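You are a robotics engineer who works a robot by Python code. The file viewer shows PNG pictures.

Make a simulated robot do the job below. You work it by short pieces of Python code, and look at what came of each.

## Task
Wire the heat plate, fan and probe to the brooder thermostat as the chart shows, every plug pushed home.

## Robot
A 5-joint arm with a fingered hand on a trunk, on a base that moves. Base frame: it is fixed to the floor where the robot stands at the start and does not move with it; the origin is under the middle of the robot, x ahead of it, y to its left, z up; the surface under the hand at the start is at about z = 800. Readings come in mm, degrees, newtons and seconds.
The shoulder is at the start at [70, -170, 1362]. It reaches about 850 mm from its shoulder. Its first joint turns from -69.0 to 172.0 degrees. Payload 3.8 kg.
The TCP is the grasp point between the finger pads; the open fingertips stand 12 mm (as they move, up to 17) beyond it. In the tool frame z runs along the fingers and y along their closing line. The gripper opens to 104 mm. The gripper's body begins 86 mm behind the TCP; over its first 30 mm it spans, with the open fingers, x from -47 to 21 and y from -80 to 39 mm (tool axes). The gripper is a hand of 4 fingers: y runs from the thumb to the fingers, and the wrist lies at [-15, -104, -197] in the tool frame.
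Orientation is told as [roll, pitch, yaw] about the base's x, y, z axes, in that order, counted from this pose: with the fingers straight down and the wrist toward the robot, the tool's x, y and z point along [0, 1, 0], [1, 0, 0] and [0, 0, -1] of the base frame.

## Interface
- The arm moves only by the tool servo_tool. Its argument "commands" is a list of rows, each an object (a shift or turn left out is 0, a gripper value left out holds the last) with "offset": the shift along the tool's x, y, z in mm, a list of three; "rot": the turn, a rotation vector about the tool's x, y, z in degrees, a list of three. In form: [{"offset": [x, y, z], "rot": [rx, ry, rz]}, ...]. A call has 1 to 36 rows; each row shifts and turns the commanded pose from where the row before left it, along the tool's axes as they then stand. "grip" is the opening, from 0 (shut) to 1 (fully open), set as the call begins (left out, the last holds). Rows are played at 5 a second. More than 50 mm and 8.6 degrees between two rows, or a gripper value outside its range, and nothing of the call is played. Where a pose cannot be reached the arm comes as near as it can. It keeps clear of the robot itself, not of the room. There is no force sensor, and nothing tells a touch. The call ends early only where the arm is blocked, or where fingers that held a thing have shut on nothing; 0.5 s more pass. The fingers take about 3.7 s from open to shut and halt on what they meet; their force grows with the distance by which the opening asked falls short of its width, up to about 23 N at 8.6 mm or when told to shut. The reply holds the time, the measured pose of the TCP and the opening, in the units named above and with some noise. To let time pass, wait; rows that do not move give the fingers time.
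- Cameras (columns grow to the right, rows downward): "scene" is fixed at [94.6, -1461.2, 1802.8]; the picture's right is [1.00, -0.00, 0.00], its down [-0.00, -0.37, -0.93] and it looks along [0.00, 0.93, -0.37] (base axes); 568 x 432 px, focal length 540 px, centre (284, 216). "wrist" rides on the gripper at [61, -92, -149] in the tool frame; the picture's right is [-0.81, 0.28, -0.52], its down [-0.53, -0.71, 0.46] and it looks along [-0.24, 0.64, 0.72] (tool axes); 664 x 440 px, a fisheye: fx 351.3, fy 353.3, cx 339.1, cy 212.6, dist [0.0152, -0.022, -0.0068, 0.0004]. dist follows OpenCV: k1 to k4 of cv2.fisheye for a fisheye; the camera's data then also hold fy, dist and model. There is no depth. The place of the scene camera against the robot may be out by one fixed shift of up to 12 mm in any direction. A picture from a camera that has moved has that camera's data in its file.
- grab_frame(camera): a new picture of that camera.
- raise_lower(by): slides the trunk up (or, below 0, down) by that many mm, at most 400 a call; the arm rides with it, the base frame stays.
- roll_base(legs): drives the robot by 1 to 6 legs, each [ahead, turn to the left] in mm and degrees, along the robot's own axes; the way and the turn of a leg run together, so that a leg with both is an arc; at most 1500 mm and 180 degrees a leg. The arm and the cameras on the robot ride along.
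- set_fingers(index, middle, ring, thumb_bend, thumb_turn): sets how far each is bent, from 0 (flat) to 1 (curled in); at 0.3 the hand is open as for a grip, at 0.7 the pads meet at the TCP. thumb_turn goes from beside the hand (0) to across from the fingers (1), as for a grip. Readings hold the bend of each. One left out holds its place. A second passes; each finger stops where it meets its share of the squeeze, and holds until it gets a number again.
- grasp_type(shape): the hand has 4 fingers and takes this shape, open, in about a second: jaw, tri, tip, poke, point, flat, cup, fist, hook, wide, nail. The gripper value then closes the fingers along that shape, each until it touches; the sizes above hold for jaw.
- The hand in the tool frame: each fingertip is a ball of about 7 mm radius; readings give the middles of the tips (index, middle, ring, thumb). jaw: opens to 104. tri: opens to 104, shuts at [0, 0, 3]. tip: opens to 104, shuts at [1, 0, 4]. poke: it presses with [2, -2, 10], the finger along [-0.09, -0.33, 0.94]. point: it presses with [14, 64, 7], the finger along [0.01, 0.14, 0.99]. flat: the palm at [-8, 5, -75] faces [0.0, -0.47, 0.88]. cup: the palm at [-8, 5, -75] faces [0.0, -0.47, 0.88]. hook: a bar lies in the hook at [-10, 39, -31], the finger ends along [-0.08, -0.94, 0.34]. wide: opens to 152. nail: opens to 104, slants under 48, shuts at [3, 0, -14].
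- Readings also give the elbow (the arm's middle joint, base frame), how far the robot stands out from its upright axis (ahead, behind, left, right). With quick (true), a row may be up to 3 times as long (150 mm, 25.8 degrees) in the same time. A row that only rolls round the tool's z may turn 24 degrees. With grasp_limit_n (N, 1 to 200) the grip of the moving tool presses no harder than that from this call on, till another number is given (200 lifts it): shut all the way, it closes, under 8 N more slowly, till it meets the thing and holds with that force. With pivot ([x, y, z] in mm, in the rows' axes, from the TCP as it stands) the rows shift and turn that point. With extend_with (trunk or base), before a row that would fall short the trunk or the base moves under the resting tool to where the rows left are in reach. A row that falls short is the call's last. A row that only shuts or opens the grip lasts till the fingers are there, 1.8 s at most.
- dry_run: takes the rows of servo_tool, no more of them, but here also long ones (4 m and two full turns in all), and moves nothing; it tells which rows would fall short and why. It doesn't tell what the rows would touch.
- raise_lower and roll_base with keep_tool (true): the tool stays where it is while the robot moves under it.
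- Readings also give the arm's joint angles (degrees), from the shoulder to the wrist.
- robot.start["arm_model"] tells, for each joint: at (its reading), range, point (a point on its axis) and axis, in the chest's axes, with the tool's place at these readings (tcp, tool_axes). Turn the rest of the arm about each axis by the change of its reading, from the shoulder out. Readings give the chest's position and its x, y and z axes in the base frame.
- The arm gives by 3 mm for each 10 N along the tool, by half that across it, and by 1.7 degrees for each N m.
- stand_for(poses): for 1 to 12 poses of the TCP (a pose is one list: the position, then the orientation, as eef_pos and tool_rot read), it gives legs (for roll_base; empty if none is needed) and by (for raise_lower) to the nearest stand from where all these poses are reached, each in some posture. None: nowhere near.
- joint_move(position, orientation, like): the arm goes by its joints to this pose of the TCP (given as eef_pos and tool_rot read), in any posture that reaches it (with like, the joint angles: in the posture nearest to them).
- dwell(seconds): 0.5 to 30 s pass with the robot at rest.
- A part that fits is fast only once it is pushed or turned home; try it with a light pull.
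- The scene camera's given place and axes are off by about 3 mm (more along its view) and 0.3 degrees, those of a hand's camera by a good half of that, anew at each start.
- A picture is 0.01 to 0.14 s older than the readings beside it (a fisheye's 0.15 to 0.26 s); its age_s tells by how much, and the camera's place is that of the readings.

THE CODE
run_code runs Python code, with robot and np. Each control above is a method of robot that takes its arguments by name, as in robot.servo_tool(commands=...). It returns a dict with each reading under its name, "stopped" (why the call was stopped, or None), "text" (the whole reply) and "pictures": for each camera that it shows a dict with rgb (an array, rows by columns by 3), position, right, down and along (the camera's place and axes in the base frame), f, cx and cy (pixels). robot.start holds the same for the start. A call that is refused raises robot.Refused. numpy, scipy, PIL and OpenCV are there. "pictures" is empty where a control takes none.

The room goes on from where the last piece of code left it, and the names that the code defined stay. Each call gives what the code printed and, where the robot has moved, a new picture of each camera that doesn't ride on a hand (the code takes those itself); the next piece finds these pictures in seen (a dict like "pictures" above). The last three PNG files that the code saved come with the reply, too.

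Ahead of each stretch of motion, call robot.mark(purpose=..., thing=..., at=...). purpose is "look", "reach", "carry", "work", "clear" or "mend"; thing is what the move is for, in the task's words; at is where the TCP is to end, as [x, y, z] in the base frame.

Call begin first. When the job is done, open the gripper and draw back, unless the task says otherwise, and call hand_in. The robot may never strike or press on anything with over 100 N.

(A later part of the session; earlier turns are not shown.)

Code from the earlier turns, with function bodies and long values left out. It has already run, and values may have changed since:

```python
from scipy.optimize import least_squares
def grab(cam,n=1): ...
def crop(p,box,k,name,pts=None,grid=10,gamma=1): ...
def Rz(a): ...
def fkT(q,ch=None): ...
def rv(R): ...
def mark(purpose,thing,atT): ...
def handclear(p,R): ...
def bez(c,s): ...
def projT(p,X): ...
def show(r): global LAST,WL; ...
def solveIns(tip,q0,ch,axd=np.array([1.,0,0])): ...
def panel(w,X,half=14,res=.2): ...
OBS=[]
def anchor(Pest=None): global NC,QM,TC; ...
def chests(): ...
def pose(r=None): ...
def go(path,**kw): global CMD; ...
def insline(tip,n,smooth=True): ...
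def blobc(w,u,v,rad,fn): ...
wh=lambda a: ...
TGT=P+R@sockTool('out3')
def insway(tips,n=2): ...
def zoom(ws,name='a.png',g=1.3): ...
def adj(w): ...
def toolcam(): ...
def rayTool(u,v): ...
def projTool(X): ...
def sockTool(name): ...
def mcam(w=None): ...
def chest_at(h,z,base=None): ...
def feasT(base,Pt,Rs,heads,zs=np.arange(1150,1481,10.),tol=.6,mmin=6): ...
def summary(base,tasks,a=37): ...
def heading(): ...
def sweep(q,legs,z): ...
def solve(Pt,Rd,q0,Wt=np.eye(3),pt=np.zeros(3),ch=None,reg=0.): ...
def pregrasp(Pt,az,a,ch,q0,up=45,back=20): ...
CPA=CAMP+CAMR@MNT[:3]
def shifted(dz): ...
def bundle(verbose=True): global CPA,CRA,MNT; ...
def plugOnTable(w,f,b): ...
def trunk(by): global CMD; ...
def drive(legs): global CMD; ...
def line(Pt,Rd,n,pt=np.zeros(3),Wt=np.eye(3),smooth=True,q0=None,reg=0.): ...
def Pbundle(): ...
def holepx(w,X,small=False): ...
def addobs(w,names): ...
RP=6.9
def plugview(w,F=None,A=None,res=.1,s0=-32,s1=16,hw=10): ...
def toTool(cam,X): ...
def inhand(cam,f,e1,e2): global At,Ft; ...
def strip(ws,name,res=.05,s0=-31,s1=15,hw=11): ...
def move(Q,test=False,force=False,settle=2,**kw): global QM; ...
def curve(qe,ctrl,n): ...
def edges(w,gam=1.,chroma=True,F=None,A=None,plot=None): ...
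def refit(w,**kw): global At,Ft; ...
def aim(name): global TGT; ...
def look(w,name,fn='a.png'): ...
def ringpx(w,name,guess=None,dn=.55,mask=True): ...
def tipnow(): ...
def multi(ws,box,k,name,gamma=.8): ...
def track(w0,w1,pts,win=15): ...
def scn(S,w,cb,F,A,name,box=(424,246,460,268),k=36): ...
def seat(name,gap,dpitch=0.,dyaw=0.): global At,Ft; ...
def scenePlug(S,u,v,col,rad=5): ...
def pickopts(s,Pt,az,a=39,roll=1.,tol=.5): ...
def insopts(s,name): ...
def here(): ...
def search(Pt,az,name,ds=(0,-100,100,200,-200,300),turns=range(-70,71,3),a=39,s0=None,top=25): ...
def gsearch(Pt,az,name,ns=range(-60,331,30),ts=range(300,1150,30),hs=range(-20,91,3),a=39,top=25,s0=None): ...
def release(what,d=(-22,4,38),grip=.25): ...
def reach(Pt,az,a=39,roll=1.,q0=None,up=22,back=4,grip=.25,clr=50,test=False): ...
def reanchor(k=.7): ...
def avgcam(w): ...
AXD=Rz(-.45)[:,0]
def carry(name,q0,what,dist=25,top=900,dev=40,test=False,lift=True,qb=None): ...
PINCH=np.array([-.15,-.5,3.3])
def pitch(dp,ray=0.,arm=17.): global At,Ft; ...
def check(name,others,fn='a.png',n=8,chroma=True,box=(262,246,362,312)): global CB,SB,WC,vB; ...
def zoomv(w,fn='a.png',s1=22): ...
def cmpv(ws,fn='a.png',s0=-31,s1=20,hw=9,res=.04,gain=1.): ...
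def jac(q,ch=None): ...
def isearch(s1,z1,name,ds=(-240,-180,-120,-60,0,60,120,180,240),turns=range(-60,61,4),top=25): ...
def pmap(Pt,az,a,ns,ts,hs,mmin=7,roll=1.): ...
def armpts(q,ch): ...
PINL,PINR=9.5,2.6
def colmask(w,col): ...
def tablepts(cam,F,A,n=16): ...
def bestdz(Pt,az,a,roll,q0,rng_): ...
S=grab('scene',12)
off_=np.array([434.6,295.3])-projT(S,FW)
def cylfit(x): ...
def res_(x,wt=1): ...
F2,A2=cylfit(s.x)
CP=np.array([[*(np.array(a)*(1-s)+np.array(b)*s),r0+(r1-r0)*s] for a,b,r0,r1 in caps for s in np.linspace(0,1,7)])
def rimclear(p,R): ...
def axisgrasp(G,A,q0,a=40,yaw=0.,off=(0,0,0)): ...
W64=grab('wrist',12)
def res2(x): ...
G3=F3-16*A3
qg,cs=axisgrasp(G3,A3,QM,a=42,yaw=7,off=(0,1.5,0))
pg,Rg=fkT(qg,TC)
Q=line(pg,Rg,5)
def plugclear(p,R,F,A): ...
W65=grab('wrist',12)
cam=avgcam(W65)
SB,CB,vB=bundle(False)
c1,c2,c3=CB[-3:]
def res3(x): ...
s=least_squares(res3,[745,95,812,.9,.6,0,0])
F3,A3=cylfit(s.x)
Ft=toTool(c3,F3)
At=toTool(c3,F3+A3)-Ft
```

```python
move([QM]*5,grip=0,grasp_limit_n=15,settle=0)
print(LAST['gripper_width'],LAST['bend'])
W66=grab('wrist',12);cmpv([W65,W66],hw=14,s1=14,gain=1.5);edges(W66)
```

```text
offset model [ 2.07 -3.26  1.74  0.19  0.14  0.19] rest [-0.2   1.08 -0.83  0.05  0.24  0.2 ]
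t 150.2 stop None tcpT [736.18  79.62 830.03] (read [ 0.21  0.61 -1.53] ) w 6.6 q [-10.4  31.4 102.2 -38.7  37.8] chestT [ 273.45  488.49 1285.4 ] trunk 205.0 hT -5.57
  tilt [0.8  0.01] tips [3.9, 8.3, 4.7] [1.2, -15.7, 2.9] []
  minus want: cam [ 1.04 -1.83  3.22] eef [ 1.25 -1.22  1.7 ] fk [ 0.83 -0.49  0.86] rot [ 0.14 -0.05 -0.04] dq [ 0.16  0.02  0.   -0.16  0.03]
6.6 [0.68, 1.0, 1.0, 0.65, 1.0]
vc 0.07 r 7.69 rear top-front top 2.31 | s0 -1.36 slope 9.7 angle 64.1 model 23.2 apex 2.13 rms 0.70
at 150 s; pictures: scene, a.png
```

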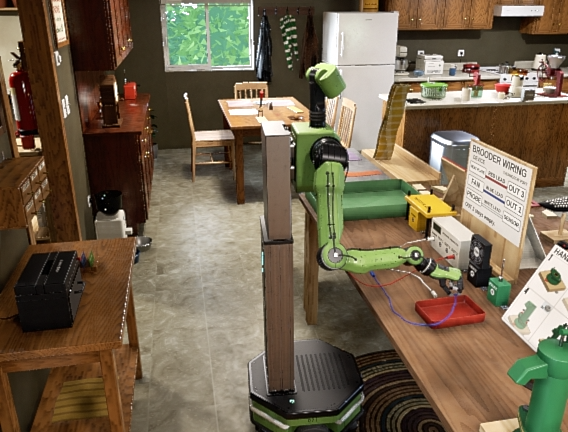

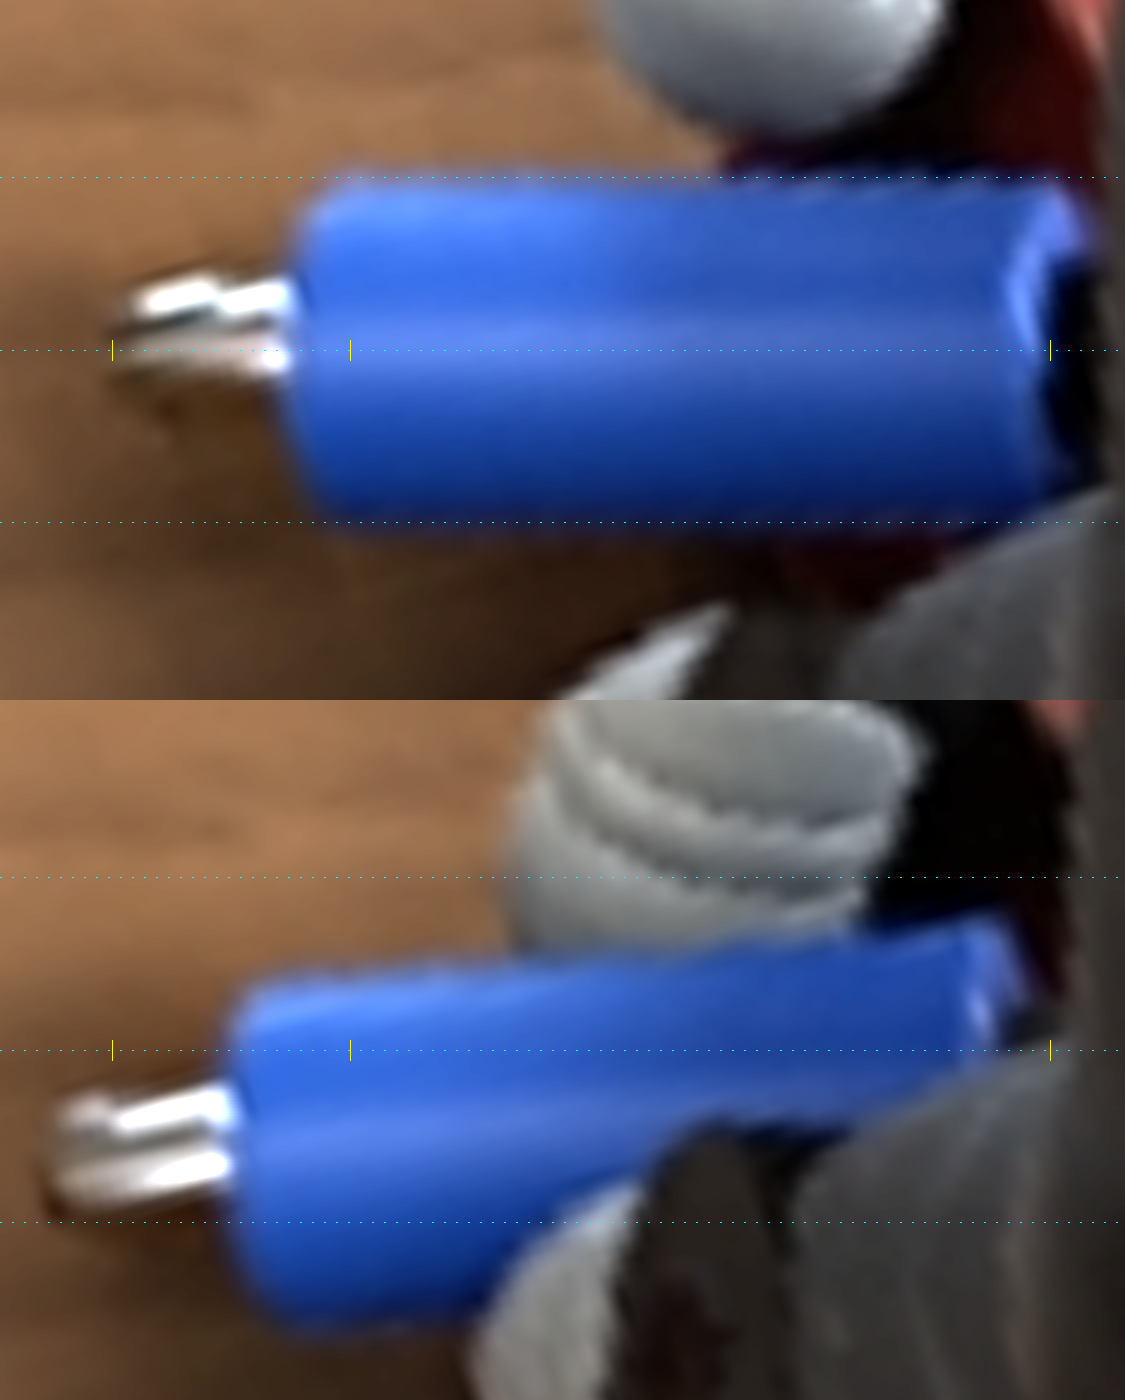

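```python
F65,A65=Ft.copy(),At.copy()
b=plugview(W66)[3];r_=(Ft-CPA)/np.linalg.norm(Ft-CPA)
Ft=Ft+2.3*At+4.3*b;At=At+.085*b;At/=np.linalg.norm(At)
refit(W66);refit(W66);print(Ft,At,(Ft-PINCH)@At,Ft+At*((PINCH-Ft)@At))
def axv(az,el): return np.array([np.cos(np.radians(el))*np.cos(np.radians(az)),np.cos(np.radians(el))*np.sin(np.radians(az)),np.sin(np.radians(el))])
def plugnow():
    P,R=pose();a=R@At;return np.r_[P+R@(Ft-17*At),np.degrees(np.arctan2(a[1],a[0])),np.degrees(np.arcsin(a[2]))]
def plugpath(ctrl,n,verbose=True):
    """the held plug's middle, azimuth and elevation along a Bezier"""
    c=[plugnow(),*[np.array(x,float) for x in ctrl]];q=QM;Q=[]
    v=np.minimum(1,np.minimum(np.arange(1,n+1),np.arange(n,0,-1))/3);u=np.cumsum(v)/v.sum();pr=pose()
    for x in bez(c,u):
        a=axv(x[3],x[4]);q,ro,cs=solveIns(x[:3]+(17+PINL)*a,q,TC,a);Q.append(q);p,R=fkT(q,TC)
        if verbose: print(x.round(0),q.round(0),round(cs,2),'clear',handclear(p,R).min().round(0),'elbow z',armpts(q,TC)[2,2].round(0),'step',np.linalg.norm(p-pr[0]).round(0),np.linalg.norm(rv(R@pr[1].T)).round(1))
        pr=(p,R)
    return Q
print(plugnow())
Q=plugpath([(733,95,900,50,-20),(700,85,1000,48,15),(715,160,1030,36,20)],16)
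```

```text
vc -0.18 r 6.95 rear top-front top 0.15 | s0 0.43 slope 1.0 angle 19.3 model 23.8 apex -0.08 rms 0.06
vc 0.02 r 6.91 rear top-front top -0.15 | s0 0.57 slope 0.7 angle 18.7 model 23.8 apex -0.01 rms 0.06
[13.29 -1.31 17.47] [0.74 0.05 0.67] 19.397740739078305 [-1.13 -2.32  4.53]
[735.57  82.05 820.3   47.11 -36.53]
[735.  83. 826.  47. -35.] [-12.  32. 103. -36.  39.] 0.0 clear -0.0 elbow z 998.0 step 6.0 1.9
[735.  85. 838.  48. -33.] [-13.  35. 104. -33.  42.] 0.0 clear 4.0 elbow z 1006.0 step 12.0 3.2
[733.  87. 855.  48. -28.] [-16.  38. 107. -31.  49.] 0.0 clear 19.0 elbow z 1019.0 step 18.0 4.3
[730.  88. 873.  48. -24.] [-18.  42. 109. -29.  57.] 0.0 clear 36.0 elbow z 1034.0 step 18.0 4.8
[728.  90. 891.  48. -19.] [-19.  46. 111. -29.  67.] 0.0 clear 54.0 elbow z 1053.0 step 18.0 5.4
[725.  92. 909.  48. -14.] [-22.  51. 113. -29.  78.] 0.0 clear 71.0 elbow z 1075.0 step 18.0 6.0
[722.  95. 927.  48.  -9.] [-24.  57. 115. -28.  90.] 0.0 clear 88.0 elbow z 1102.0 step 18.0 6.5
[719.  98. 944.  47.  -4.] [-27.  64. 117. -28. 104.] 0.0 clear 105.0 elbow z 1136.0 step 17.0 7.2
[716. 102. 960.  46.   1.] [-30.  73. 118. -26. 120.] 0.0 clear 120.0 elbow z 1182.0 step 16.0 8.6
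[714. 107. 975.  45.   5.] [-39.  93. 114. -14. 153.] 1.25 clear 121.0 elbow z 1281.0 step 14.0 18.2
[712. 114. 989.  44.   9.] [-42. 101. 107.   3. 171.] 13.02 clear 120.0 elbow z 1314.0 step 12.0 16.1
[ 711.  122. 1002.   42.   13.] [-39.  97. 108.   4. 171.] 40.39 clear 127.0 elbow z 1300.0 step 13.0 4.3
[ 711.  133. 1013.   41.   16.] [-37.  94. 111.   2. 171.] 74.2 clear 129.0 elbow z 1288.0 step 14.0 3.7
[ 712.  145. 1023.   38.   18.] [-36.  92. 114.  -3. 171.] 96.57 clear 127.0 elbow z 1276.0 step 16.0 3.3
[ 714.  155. 1028.   37.   20.] [-35.  90. 118.  -8. 171.] 89.95 clear 128.0 elbow z 1270.0 step 12.0 2.4
[ 715.  160. 1030.   36.   20.] [-34.  90. 120. -12. 171.] 76.55 clear 128.0 elbow z 1268.0 step 6.0 1.4
at 150 s; pictures: none, as the robot has not moved
```

```python
pitch(3,0.)
Q=plugpath([(733,92,900,47,-25),(700,85,1000,35,-3),(715,165,1030,18,8)],14)
```

```text
[735.  83. 827.  50. -34.] [-11.  32. 103. -39.  39.] 0.0 clear -0.0 elbow z 997.0 step 7.0 0.9
[734.  84. 841.  49. -32.] [-12.  34. 106. -39.  43.] 0.0 clear 6.0 elbow z 1003.0 step 14.0 2.0
[732.  86. 861.  48. -29.] [-13.  37. 110. -41.  49.] 0.0 clear 24.0 elbow z 1013.0 step 21.0 3.5
[729.  88. 883.  46. -26.] [-15.  40. 113. -44.  56.] 0.0 clear 45.0 elbow z 1024.0 step 21.0 4.2
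[726.  90. 903.  44. -22.] [-16.  43. 117. -47.  65.] 0.0 clear 65.0 elbow z 1038.0 step 21.0 4.8
[722.  93. 924.  42. -18.] [-17.  47. 121. -50.  73.] 0.0 clear 86.0 elbow z 1053.0 step 21.0 5.2
[719.  97. 944.  39. -14.] [-18.  50. 124. -54.  82.] 0.0 clear 106.0 elbow z 1067.0 step 20.0 5.5
[716. 103. 963.  36. -10.] [-18.  53. 128. -57.  91.] 0.0 clear 125.0 elbow z 1079.0 step 20.0 5.7
[713. 110. 980.  33.  -6.] [-18.  54. 131. -61.  98.] 0.0 clear 137.0 elbow z 1086.0 step 19.0 5.8
[712. 120. 996.  30.  -2.] [-17.  53. 135. -66. 102.] 0.0 clear 138.0 elbow z 1082.0 step 18.0 5.8
[ 711.  132. 1010.   26.    2.] [-15.  50. 138. -72. 104.] 0.0 clear 139.0 elbow z 1065.0 step 18.0 5.9
[ 712.  147. 1021.   22.    5.] [-12.  44. 140. -78. 104.] 0.0 clear 141.0 elbow z 1040.0 step 19.0 6.3
[ 714.  159. 1027.   19.    7.] [ -9.  39. 142. -82. 104.] 0.0 clear 142.0 elbow z 1021.0 step 13.0 4.5
[ 715.  165. 1030.   18.    8.] [ -7.  37. 142. -84. 103.] 0.0 clear 142.0 elbow z 1012.0 step 7.0 2.4
at 150 s; pictures: none, as the robot has not moved
```

```python
Q=plugpath([(735,90,900,47,-25),(720,78,995,35,-5),(740,135,1020,20,5)],12,False);print(Q[-1],max(q[2] for q in Q))
q=solveIns(SB['fan']-22*AXD,[7,12,101,-78,107],TC)[0]
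mark('carry','blue lead plug to the fan',fkT(q,TC)[0])
move(Q)
W67=grab('wrist',12);cmpv([W66,W67],hw=14,s1=14,gain=1.3)
crop(W67,(0,0,664,440),2,'b.png',grid=50)
S=grab('scene',12);crop(S,(340,170,520,350),6,'c.png')
```

```text
[ -5.08  38.77 134.95 -78.83  98.71] 134.94561218803602
  offset model [ 2.07 -3.26  1.74  0.19  0.14  0.19] rest [-0.2   1.08 -0.83  0.05  0.24  0.2 ]
t 154.1 stop None tcpT [ 735.53  130.81 1023.48] (read [1.   1.72 0.32] ) w 7.5 q [ -5.3  38.6 135.1 -78.9  98.5] chestT [ 273.37  488.61 1285.4 ] trunk 205.0 hT -5.57
  tilt [0.8  0.01] tips [0.7, 8.1, 3.8] [-0.3, -14.9, 1.4] []
  minus want: cam [-0.91 -1.08 -0.82] eef [ 0.09  0.64 -0.51] fk [-1.24  1.34 -1.42] rot [0.01 0.27 0.04] dq [-0.22 -0.17  0.15 -0.07 -0.21]
at 154 s; pictures: scene, a.png, b.png, c.png
```

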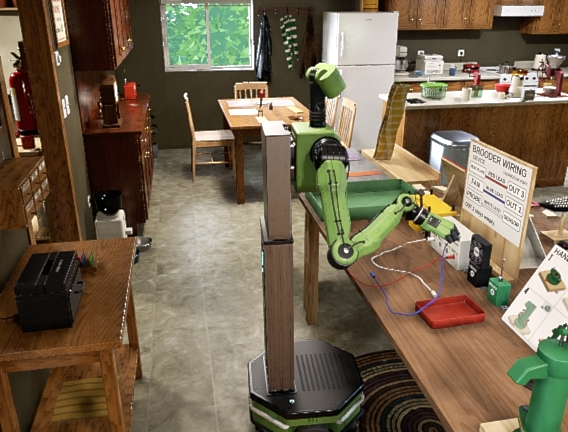

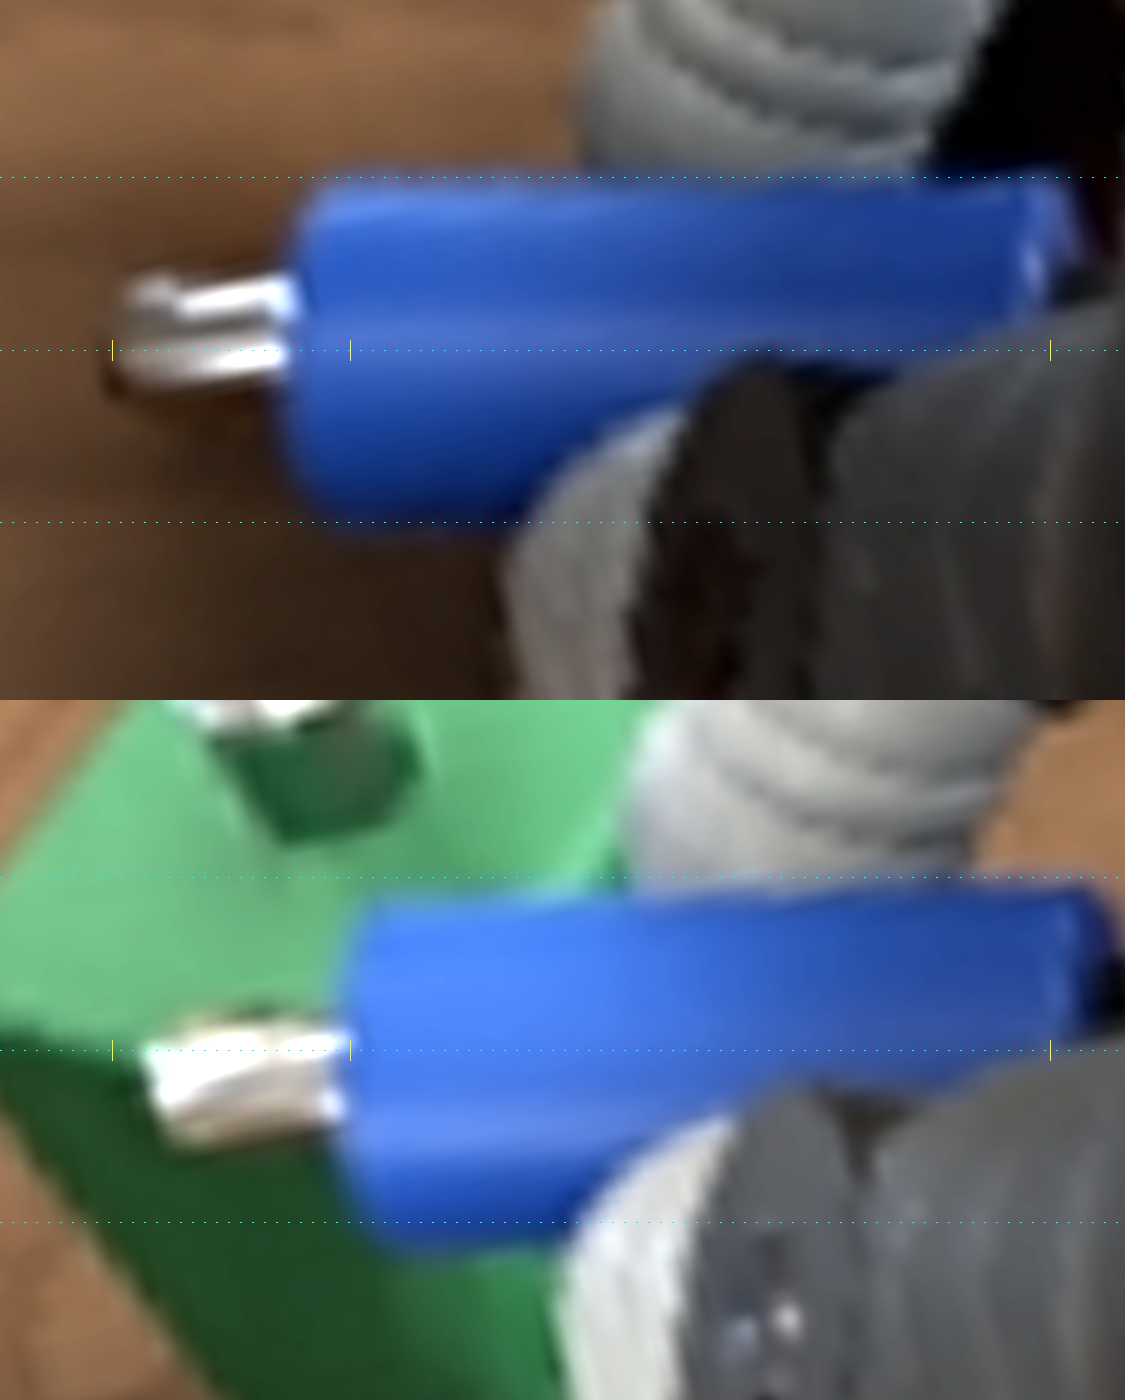

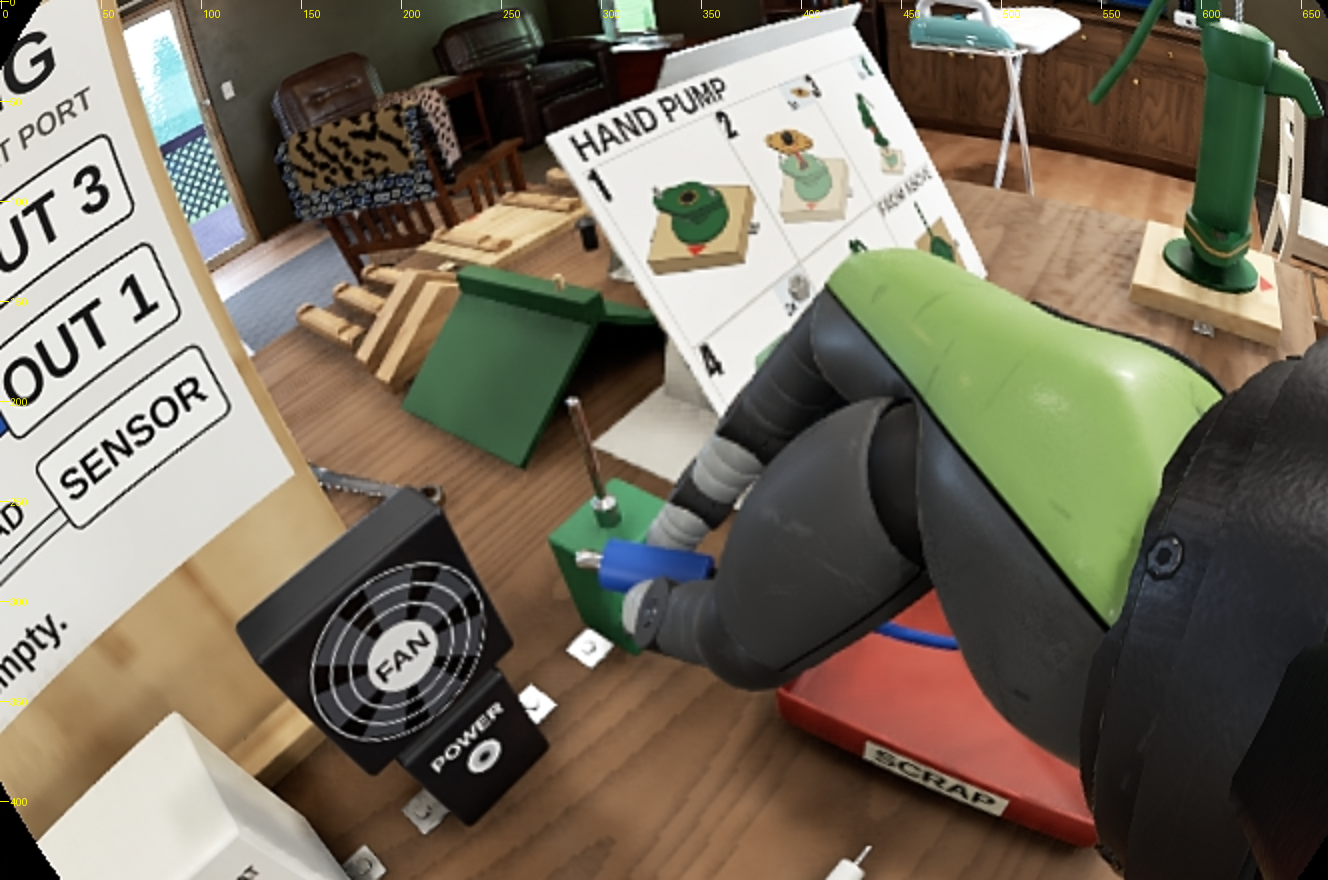

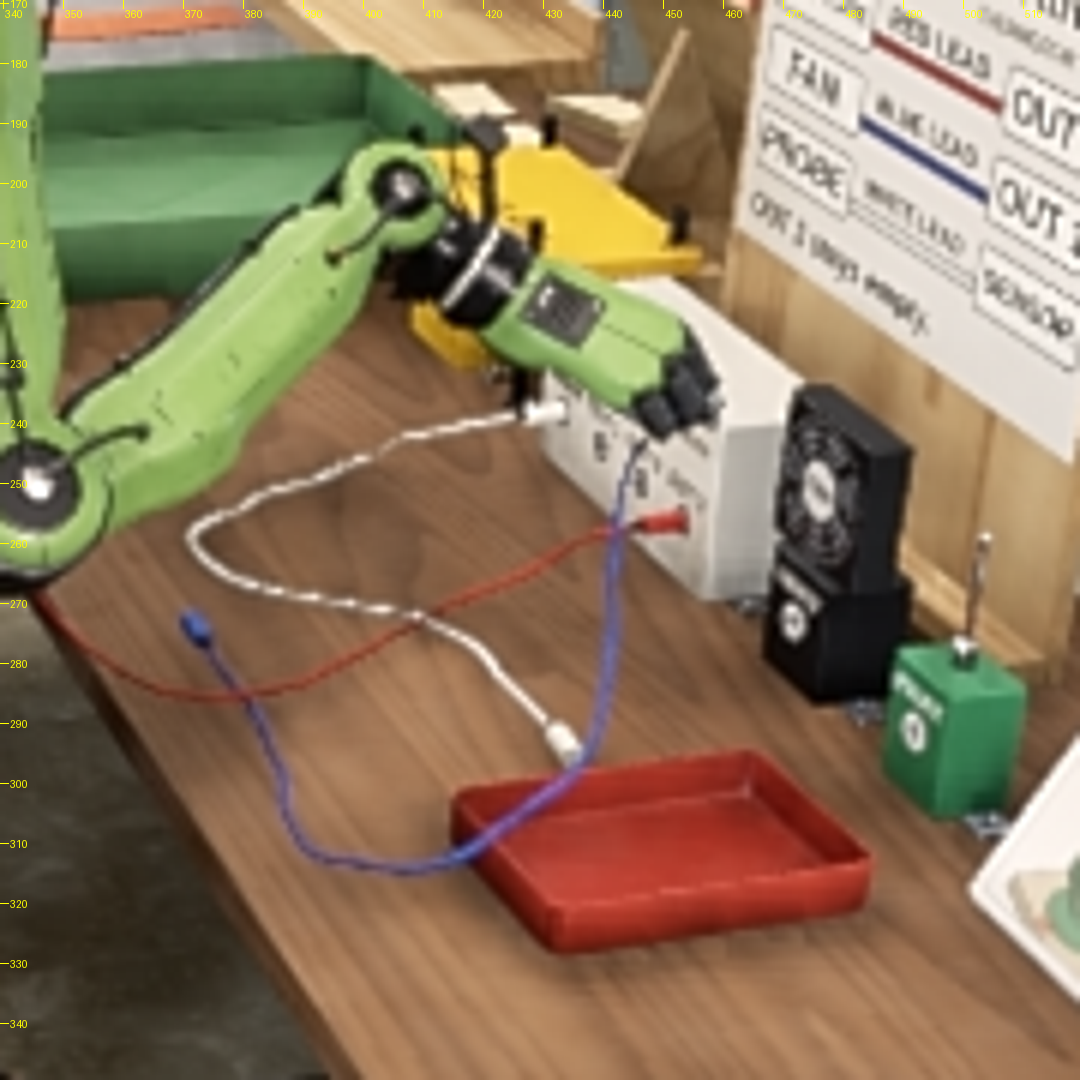

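```python
Ft=Ft-1.8*At+.9*plugview(W67)[3];refit(W67);refit(W67);print(Ft,At,(Ft-PINCH)@At,Ft+At*((PINCH-Ft)@At))
G=SB['fan']-(22+PINL+17)*AXD
Q=plugpath([(750,190,1015,10,3),(780,195,930,2,0),(*G,-.45,0)],12)
move(Q)
W68=grab('wrist',12);cmpv([W67,W68],hw=14,s1=40,gain=1.3,res=.06);edges(W68)
crop(W68,(0,0,664,440),2,'b.png',grid=50)
```

```text
vc -0.01 r 7.03 rear top-front top -0.52 | s0 0.52 slope -0.8 angle 15.5 model 20.3 apex -0.03 rms 0.07
vc -0.01 r 7.00 rear top-front top -0.04 | s0 0.45 slope 0.5 angle 16.6 model 20.3 apex 0.02 rms 0.07
[11.8  -2.63 16.03] [0.77 0.   0.64] 17.331716844536377 [-1.47 -2.66  4.87]
[ 739.  140. 1019.   20.    4.] [ -4.  36. 135. -81.  97.] 0.0 clear 113.0 elbow z 1010.0 step 5.0 1.9
[ 742.  150. 1016.   18.    4.] [ -1.  32. 135. -86.  96.] 0.0 clear 109.0 elbow z 998.0 step 10.0 4.0
[ 747.  162. 1008.   15.    3.] [  2.  27. 134. -91.  96.] 0.0 clear 102.0 elbow z 985.0 step 15.0 6.0
[753. 172. 996.  12.   3.] [  4.  24. 131. -93.  97.] 0.0 clear 93.0 elbow z 978.0 step 16.0 5.7
[760. 179. 981.   9.   2.] [  5.  21. 129. -94.  99.] 0.0 clear 84.0 elbow z 972.0 step 18.0 5.1
[767. 185. 963.   7.   2.] [  6.  19. 125. -94. 101.] 0.0 clear 77.0 elbow z 969.0 step 20.0 4.5
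[775. 188. 942.   5.   1.] [  6.  17. 121. -92. 103.] 0.0 clear 70.0 elbow z 966.0 step 22.0 3.8
[782. 190. 920.   3.   1.] [  6.  16. 117. -89. 105.] 0.0 clear 62.0 elbow z 964.0 step 24.0 3.2
[791. 191. 896.   2.   0.] [  6.  14. 112. -85. 107.] 0.0 clear 54.0 elbow z 962.0 step 25.0 2.6
[799. 190. 871.   0.   0.] [  6.  14. 107. -81. 108.] 0.0 clear 46.0 elbow z 961.0 step 26.0 2.1
[804. 189. 854.  -0.   0.] [  6.  13. 103. -78. 109.] 0.0 clear 29.0 elbow z 961.0 step 18.0 1.1
[807. 188. 846.  -0.   0.] [  6.  13. 101. -76. 109.] 0.0 clear 20.0 elbow z 960.0 step 9.0 0.5
  offset model [ 0.08  1.02 -0.78 -0.04 -0.03 -0.04] rest [-0.03  0.18 -0.14  0.01  0.04  0.03]
t 157.9 stop None tcpT [804.17 182.27 848.75] (read [ 2.47  1.01 -1.15] ) w 7.3 q [  6.2  12.7 101.3 -75.7 109.1] chestT [ 273.47  488.59 1285.4 ] trunk 205.0 hT -5.57
  tilt [0.8  0.01] tips [0.7, 8.1, 3.8] [0.1, -13.5, 2.3] []
  minus want: cam [-0.43 -1.41  0.33] eef [ 2.04 -0.4  -0.81] fk [-0.98  0.95 -1.75] rot [ 0.07 -0.18  0.06] dq [-0.28 -0.08 -0.02  0.35  0.03]
vc -0.13 r 6.98 rear top-front top -0.27 | s0 -0.26 slope -1.4 angle 22.1 model 20.3 apex -0.06 rms 0.06
at 158 s; pictures: scene, a.png, b.png
```

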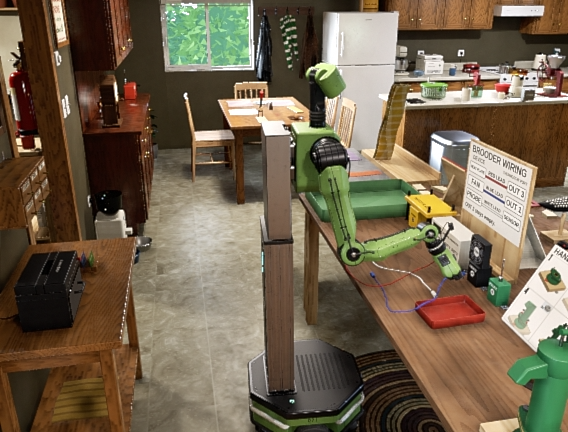

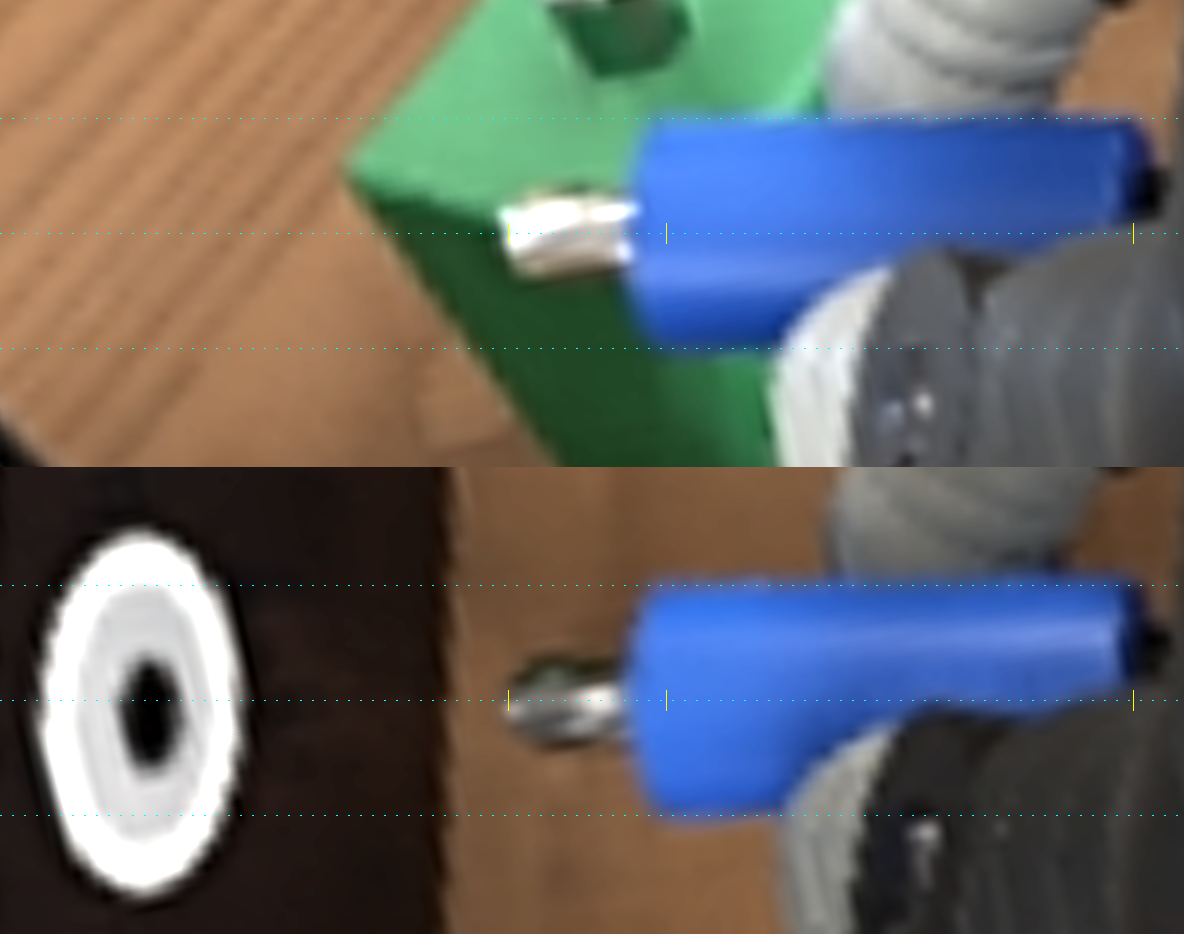

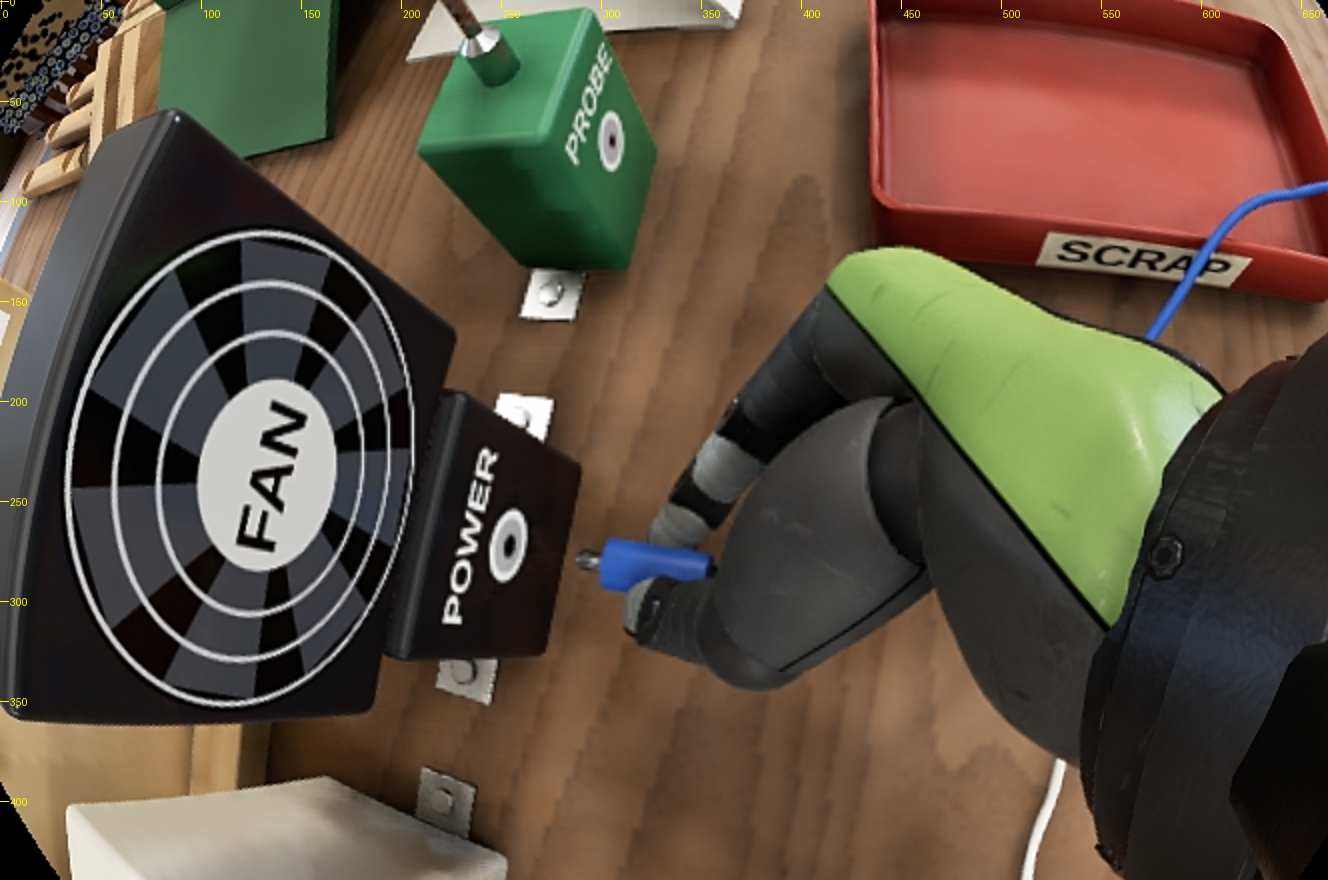

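```python
refit(W68);addobs(W68,['fan','probe']);SB,CB,vB=bundle(False);aim('fan')
mark('work','push blue plug into the fan',TGT-17*AXD+[0,0,3])
move(insway([(TGT-12*AXD,2),(TGT-1.5*AXD,3)]))
W69=check('fan',['probe']);cmpv([W68,W69],hw=13,s1=20,gain=1.1)
```

```text
vc -0.13 r 6.98 rear top-front top -0.27 | s0 -0.26 slope -1.4 angle 22.1 model 20.3 apex -0.06 rms 0.06
{'fan': [254.4, 272.6], 'probe': [305.7, 70.1]}
cost 98.1 z 844.84 slope deg 0.4 mount [-1.3  -0.02  0.35 -0.15  0.01 -0.02] last cam shift [0.61 0.41 0.06] [0.31 0.35 0.33]
socket minus tip [21.87  0.7  -0.6 ] axis [0.   0.83 0.16]
  offset model [ 0.49  2.03 -0.41 -0.09  0.   -0.06] rest [-0.02  0.1  -0.08  0.    0.02  0.02]
t 159.3 stop None tcpT [824.12 183.66 848.11] (read [2.35 1.84 0.29] ) w 7.3 q [  9.6  11.6  97.2 -75.1 109.1] chestT [ 273.47  488.59 1285.4 ] trunk 205.0 hT -5.57
  tilt [0.8  0.01] tips [0.7, 8.1, 3.8] [0.1, -13.5, 2.3] []
  minus want: cam [-0.79 -1.03  0.48] eef [1.56 0.81 0.76] fk [-1.11  2.02 -0.81] rot [-0.05 -0.08  0.18] dq [-0.34 -0.15  0.25  0.26 -0.16]
vc 0.16 r 6.97 rear top-front top -0.27 | s0 0.58 slope -0.3 angle 16.2 model 20.3 apex 0.11 rms 0.08
{'probe': [329.5, 61.9]}
cost 105.3 z 844.56 slope deg 0.39 mount [-1.2   0.08  0.6  -0.16  0.01 -0.03] last cam shift [ 0.49  1.6  -1.19] [0.29 0.32 0.31]
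socket minus tip [ 2.08 -1.82  0.94] along b -1.82
at 159 s; pictures: scene, a.png
```

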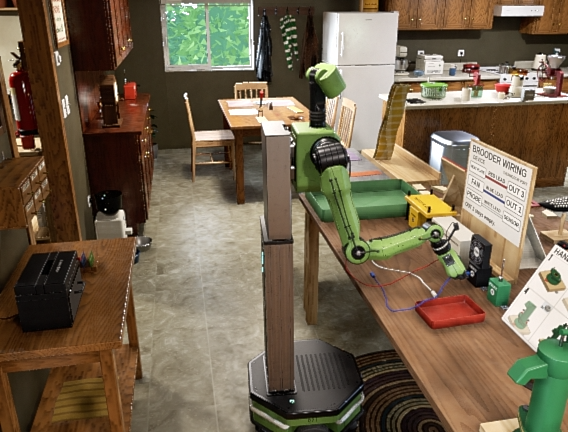

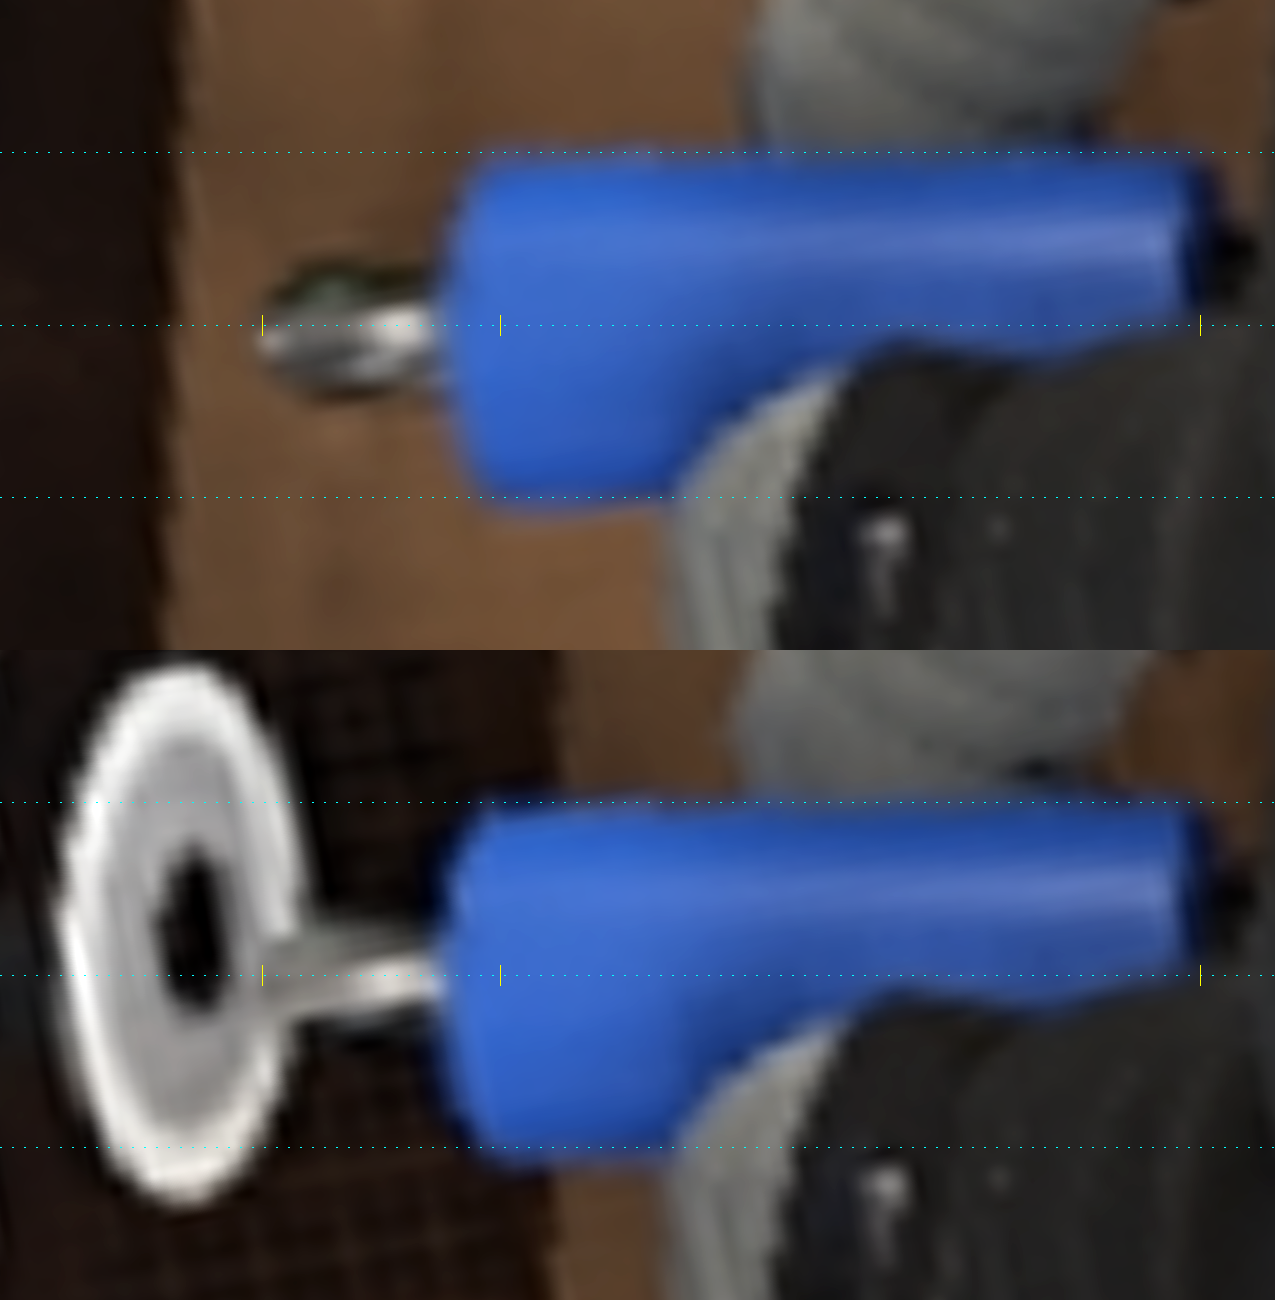

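```python
print(OBS[-1][1]);OBS.pop();addobs(W69,['fan','probe']);SB,CB,vB=bundle(False);refit(W69);aim('fan');print(TGT,tipnow())
move(insway([(TGT+.3*AXD,2)]))
W70=check('fan',['probe']);cmpv([W69,W70],hw=13,s1=20,gain=1.1)
```

```text
{'probe': array([329.52,  61.86]), 'fan': array([284.31, 274.08])}
{'fan': [284.0, 274.5], 'probe': [329.5, 61.9]}
cost 106.8 z 844.59 slope deg 0.38 mount [-1.16  0.03  0.59 -0.16  0.   -0.03] last cam shift [ 0.52  1.42 -1.39] [0.29 0.32 0.31]
vc 0.14 r 7.02 rear top-front top -0.18 | s0 0.41 slope 0.1 angle 16.1 model 20.3 apex -0.07 rms 0.08
socket minus tip [ 2.12 -1.9   1.17] axis [0.   0.69 0.07]
[855.83 187.1  846.01] [853.72 189.01 844.84]
  offset model [ 0.53  2.09 -0.39 -0.09  0.   -0.06] rest [-0.02  0.1  -0.08  0.    0.02  0.02]
t 161.1 stop None tcpT [827.17 183.56 847.54] (read [2.36 0.91 0.16] ) w 7.3 q [ 10.2  11.6  96.3 -74.9 109.6] chestT [ 273.53  488.37 1285.4 ] trunk 205.0 hT -5.57
  tilt [0.79 0.01] tips [0.9, 8.9, 3.2] [0.1, -13.5, 2.3] []
  minus want: cam [-0.11  0.54 -1.24] eef [ 2.24  1.45 -1.08] fk [-0.08  1.98 -2.42] rot [ 0.15 -0.28  0.13] dq [-0.23 -0.21 -0.22  0.64 -0.12]
vc -0.06 r 7.03 rear top-front top -0.01 | s0 0.39 slope -0.0 angle 17.5 model 20.3 apex 0.07 rms 0.06
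{'probe': [331.6, 63.1]}
cost 107.9 z 844.54 slope deg 0.38 mount [-1.15  0.04  0.64 -0.17  0.   -0.04] last cam shift [ 0.57  0.29 -0.37] [0.28 0.31 0.3 ]
socket minus tip [-1.04 -0.44  0.52] along b -0.45
at 161 s; pictures: scene, a.png
```

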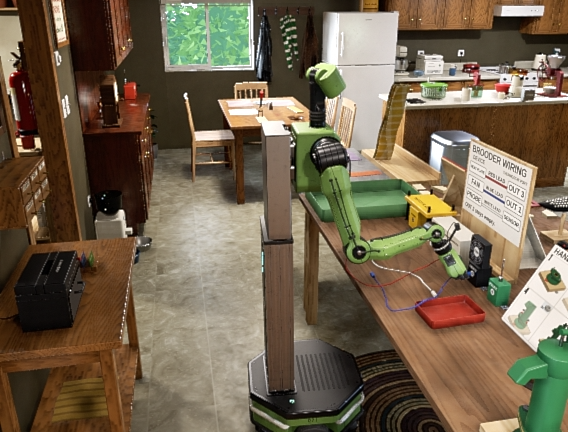

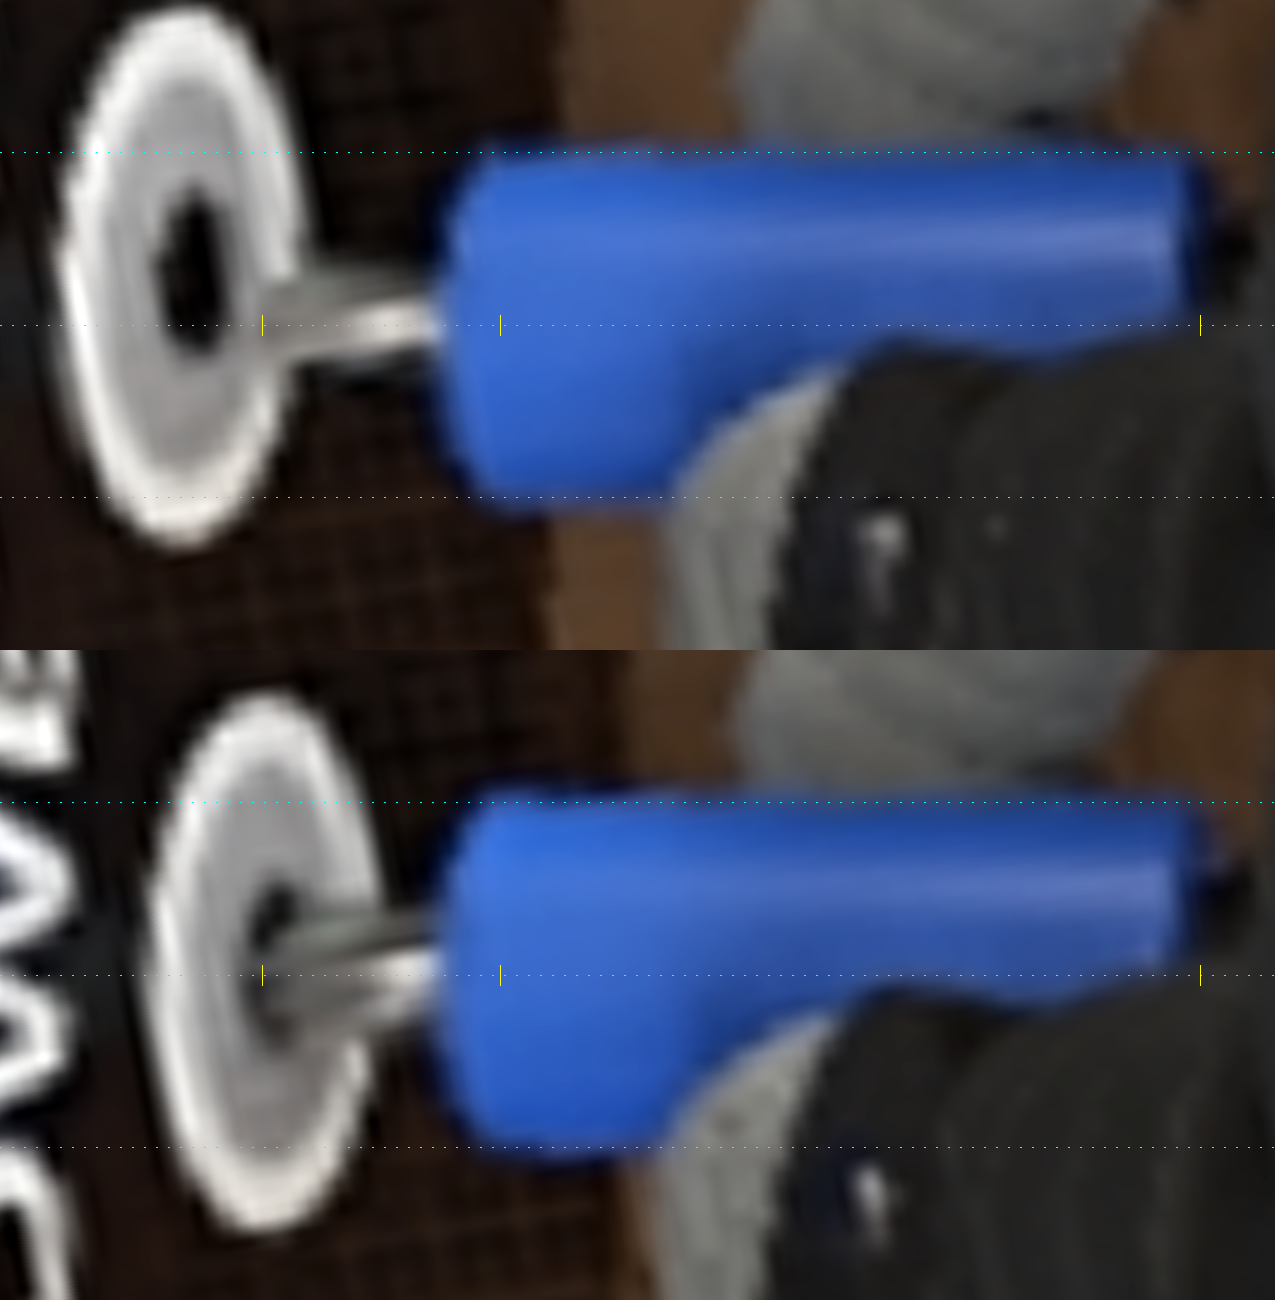

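```python
refit(W70);aim('fan');H=TGT+[0,0,-.4]
move(insway([(H+6*AXD,3)]))
W71=check('fan',['probe']);cmpv([W70,W71],hw=13,s1=20,gain=1.1)
```

```text
vc -0.07 r 7.10 rear top-front top 0.16 | s0 0.40 slope 0.0 angle 17.2 model 20.3 apex 0.05 rms 0.06
socket minus tip [-1.08 -0.26  0.52] axis [-0.   -0.32  0.28]
  offset model [ 0.55  2.14 -0.4  -0.09  0.   -0.06] rest [-0.02  0.1  -0.08  0.    0.02  0.02]
t 162.6 stop None tcpT [830.62 184.06 847.52] (read [0.96 0.51 0.28] ) w 7.6 q [ 11.   11.4  95.7 -75.2 108.8] chestT [ 272.92  487.88 1286.2 ] trunk 205.0 hT -5.59
  tilt [0.78 0.04] tips [2.8, 8.4, 5.3] [-0.4, -12.5, 2.0] []
  minus want: cam [-1.61  1.56 -1.41] eef [-0.65  2.07 -1.13] fk [-1.21  3.4  -0.96] rot [0.19 0.12 0.27] dq [-0.25 -0.3   0.27 -0.06 -0.23]
vc -0.54 r 6.99 rear top-front top -0.46 | s0 -0.59 slope -0.4 angle 22.6 model 20.3 apex -0.33 rms 0.06
{'probe': [339.1, 64.1]}
cost 111.4 z 844.65 slope deg 0.36 mount [-1.06 -0.08  0.6  -0.17 -0.   -0.05] last cam shift [-1.04 -0.86 -0.65] [0.26 0.29 0.29]
socket minus tip [-4.6  -0.5  -0.52] along b -0.51
at 163 s; pictures: scene, a.png
```

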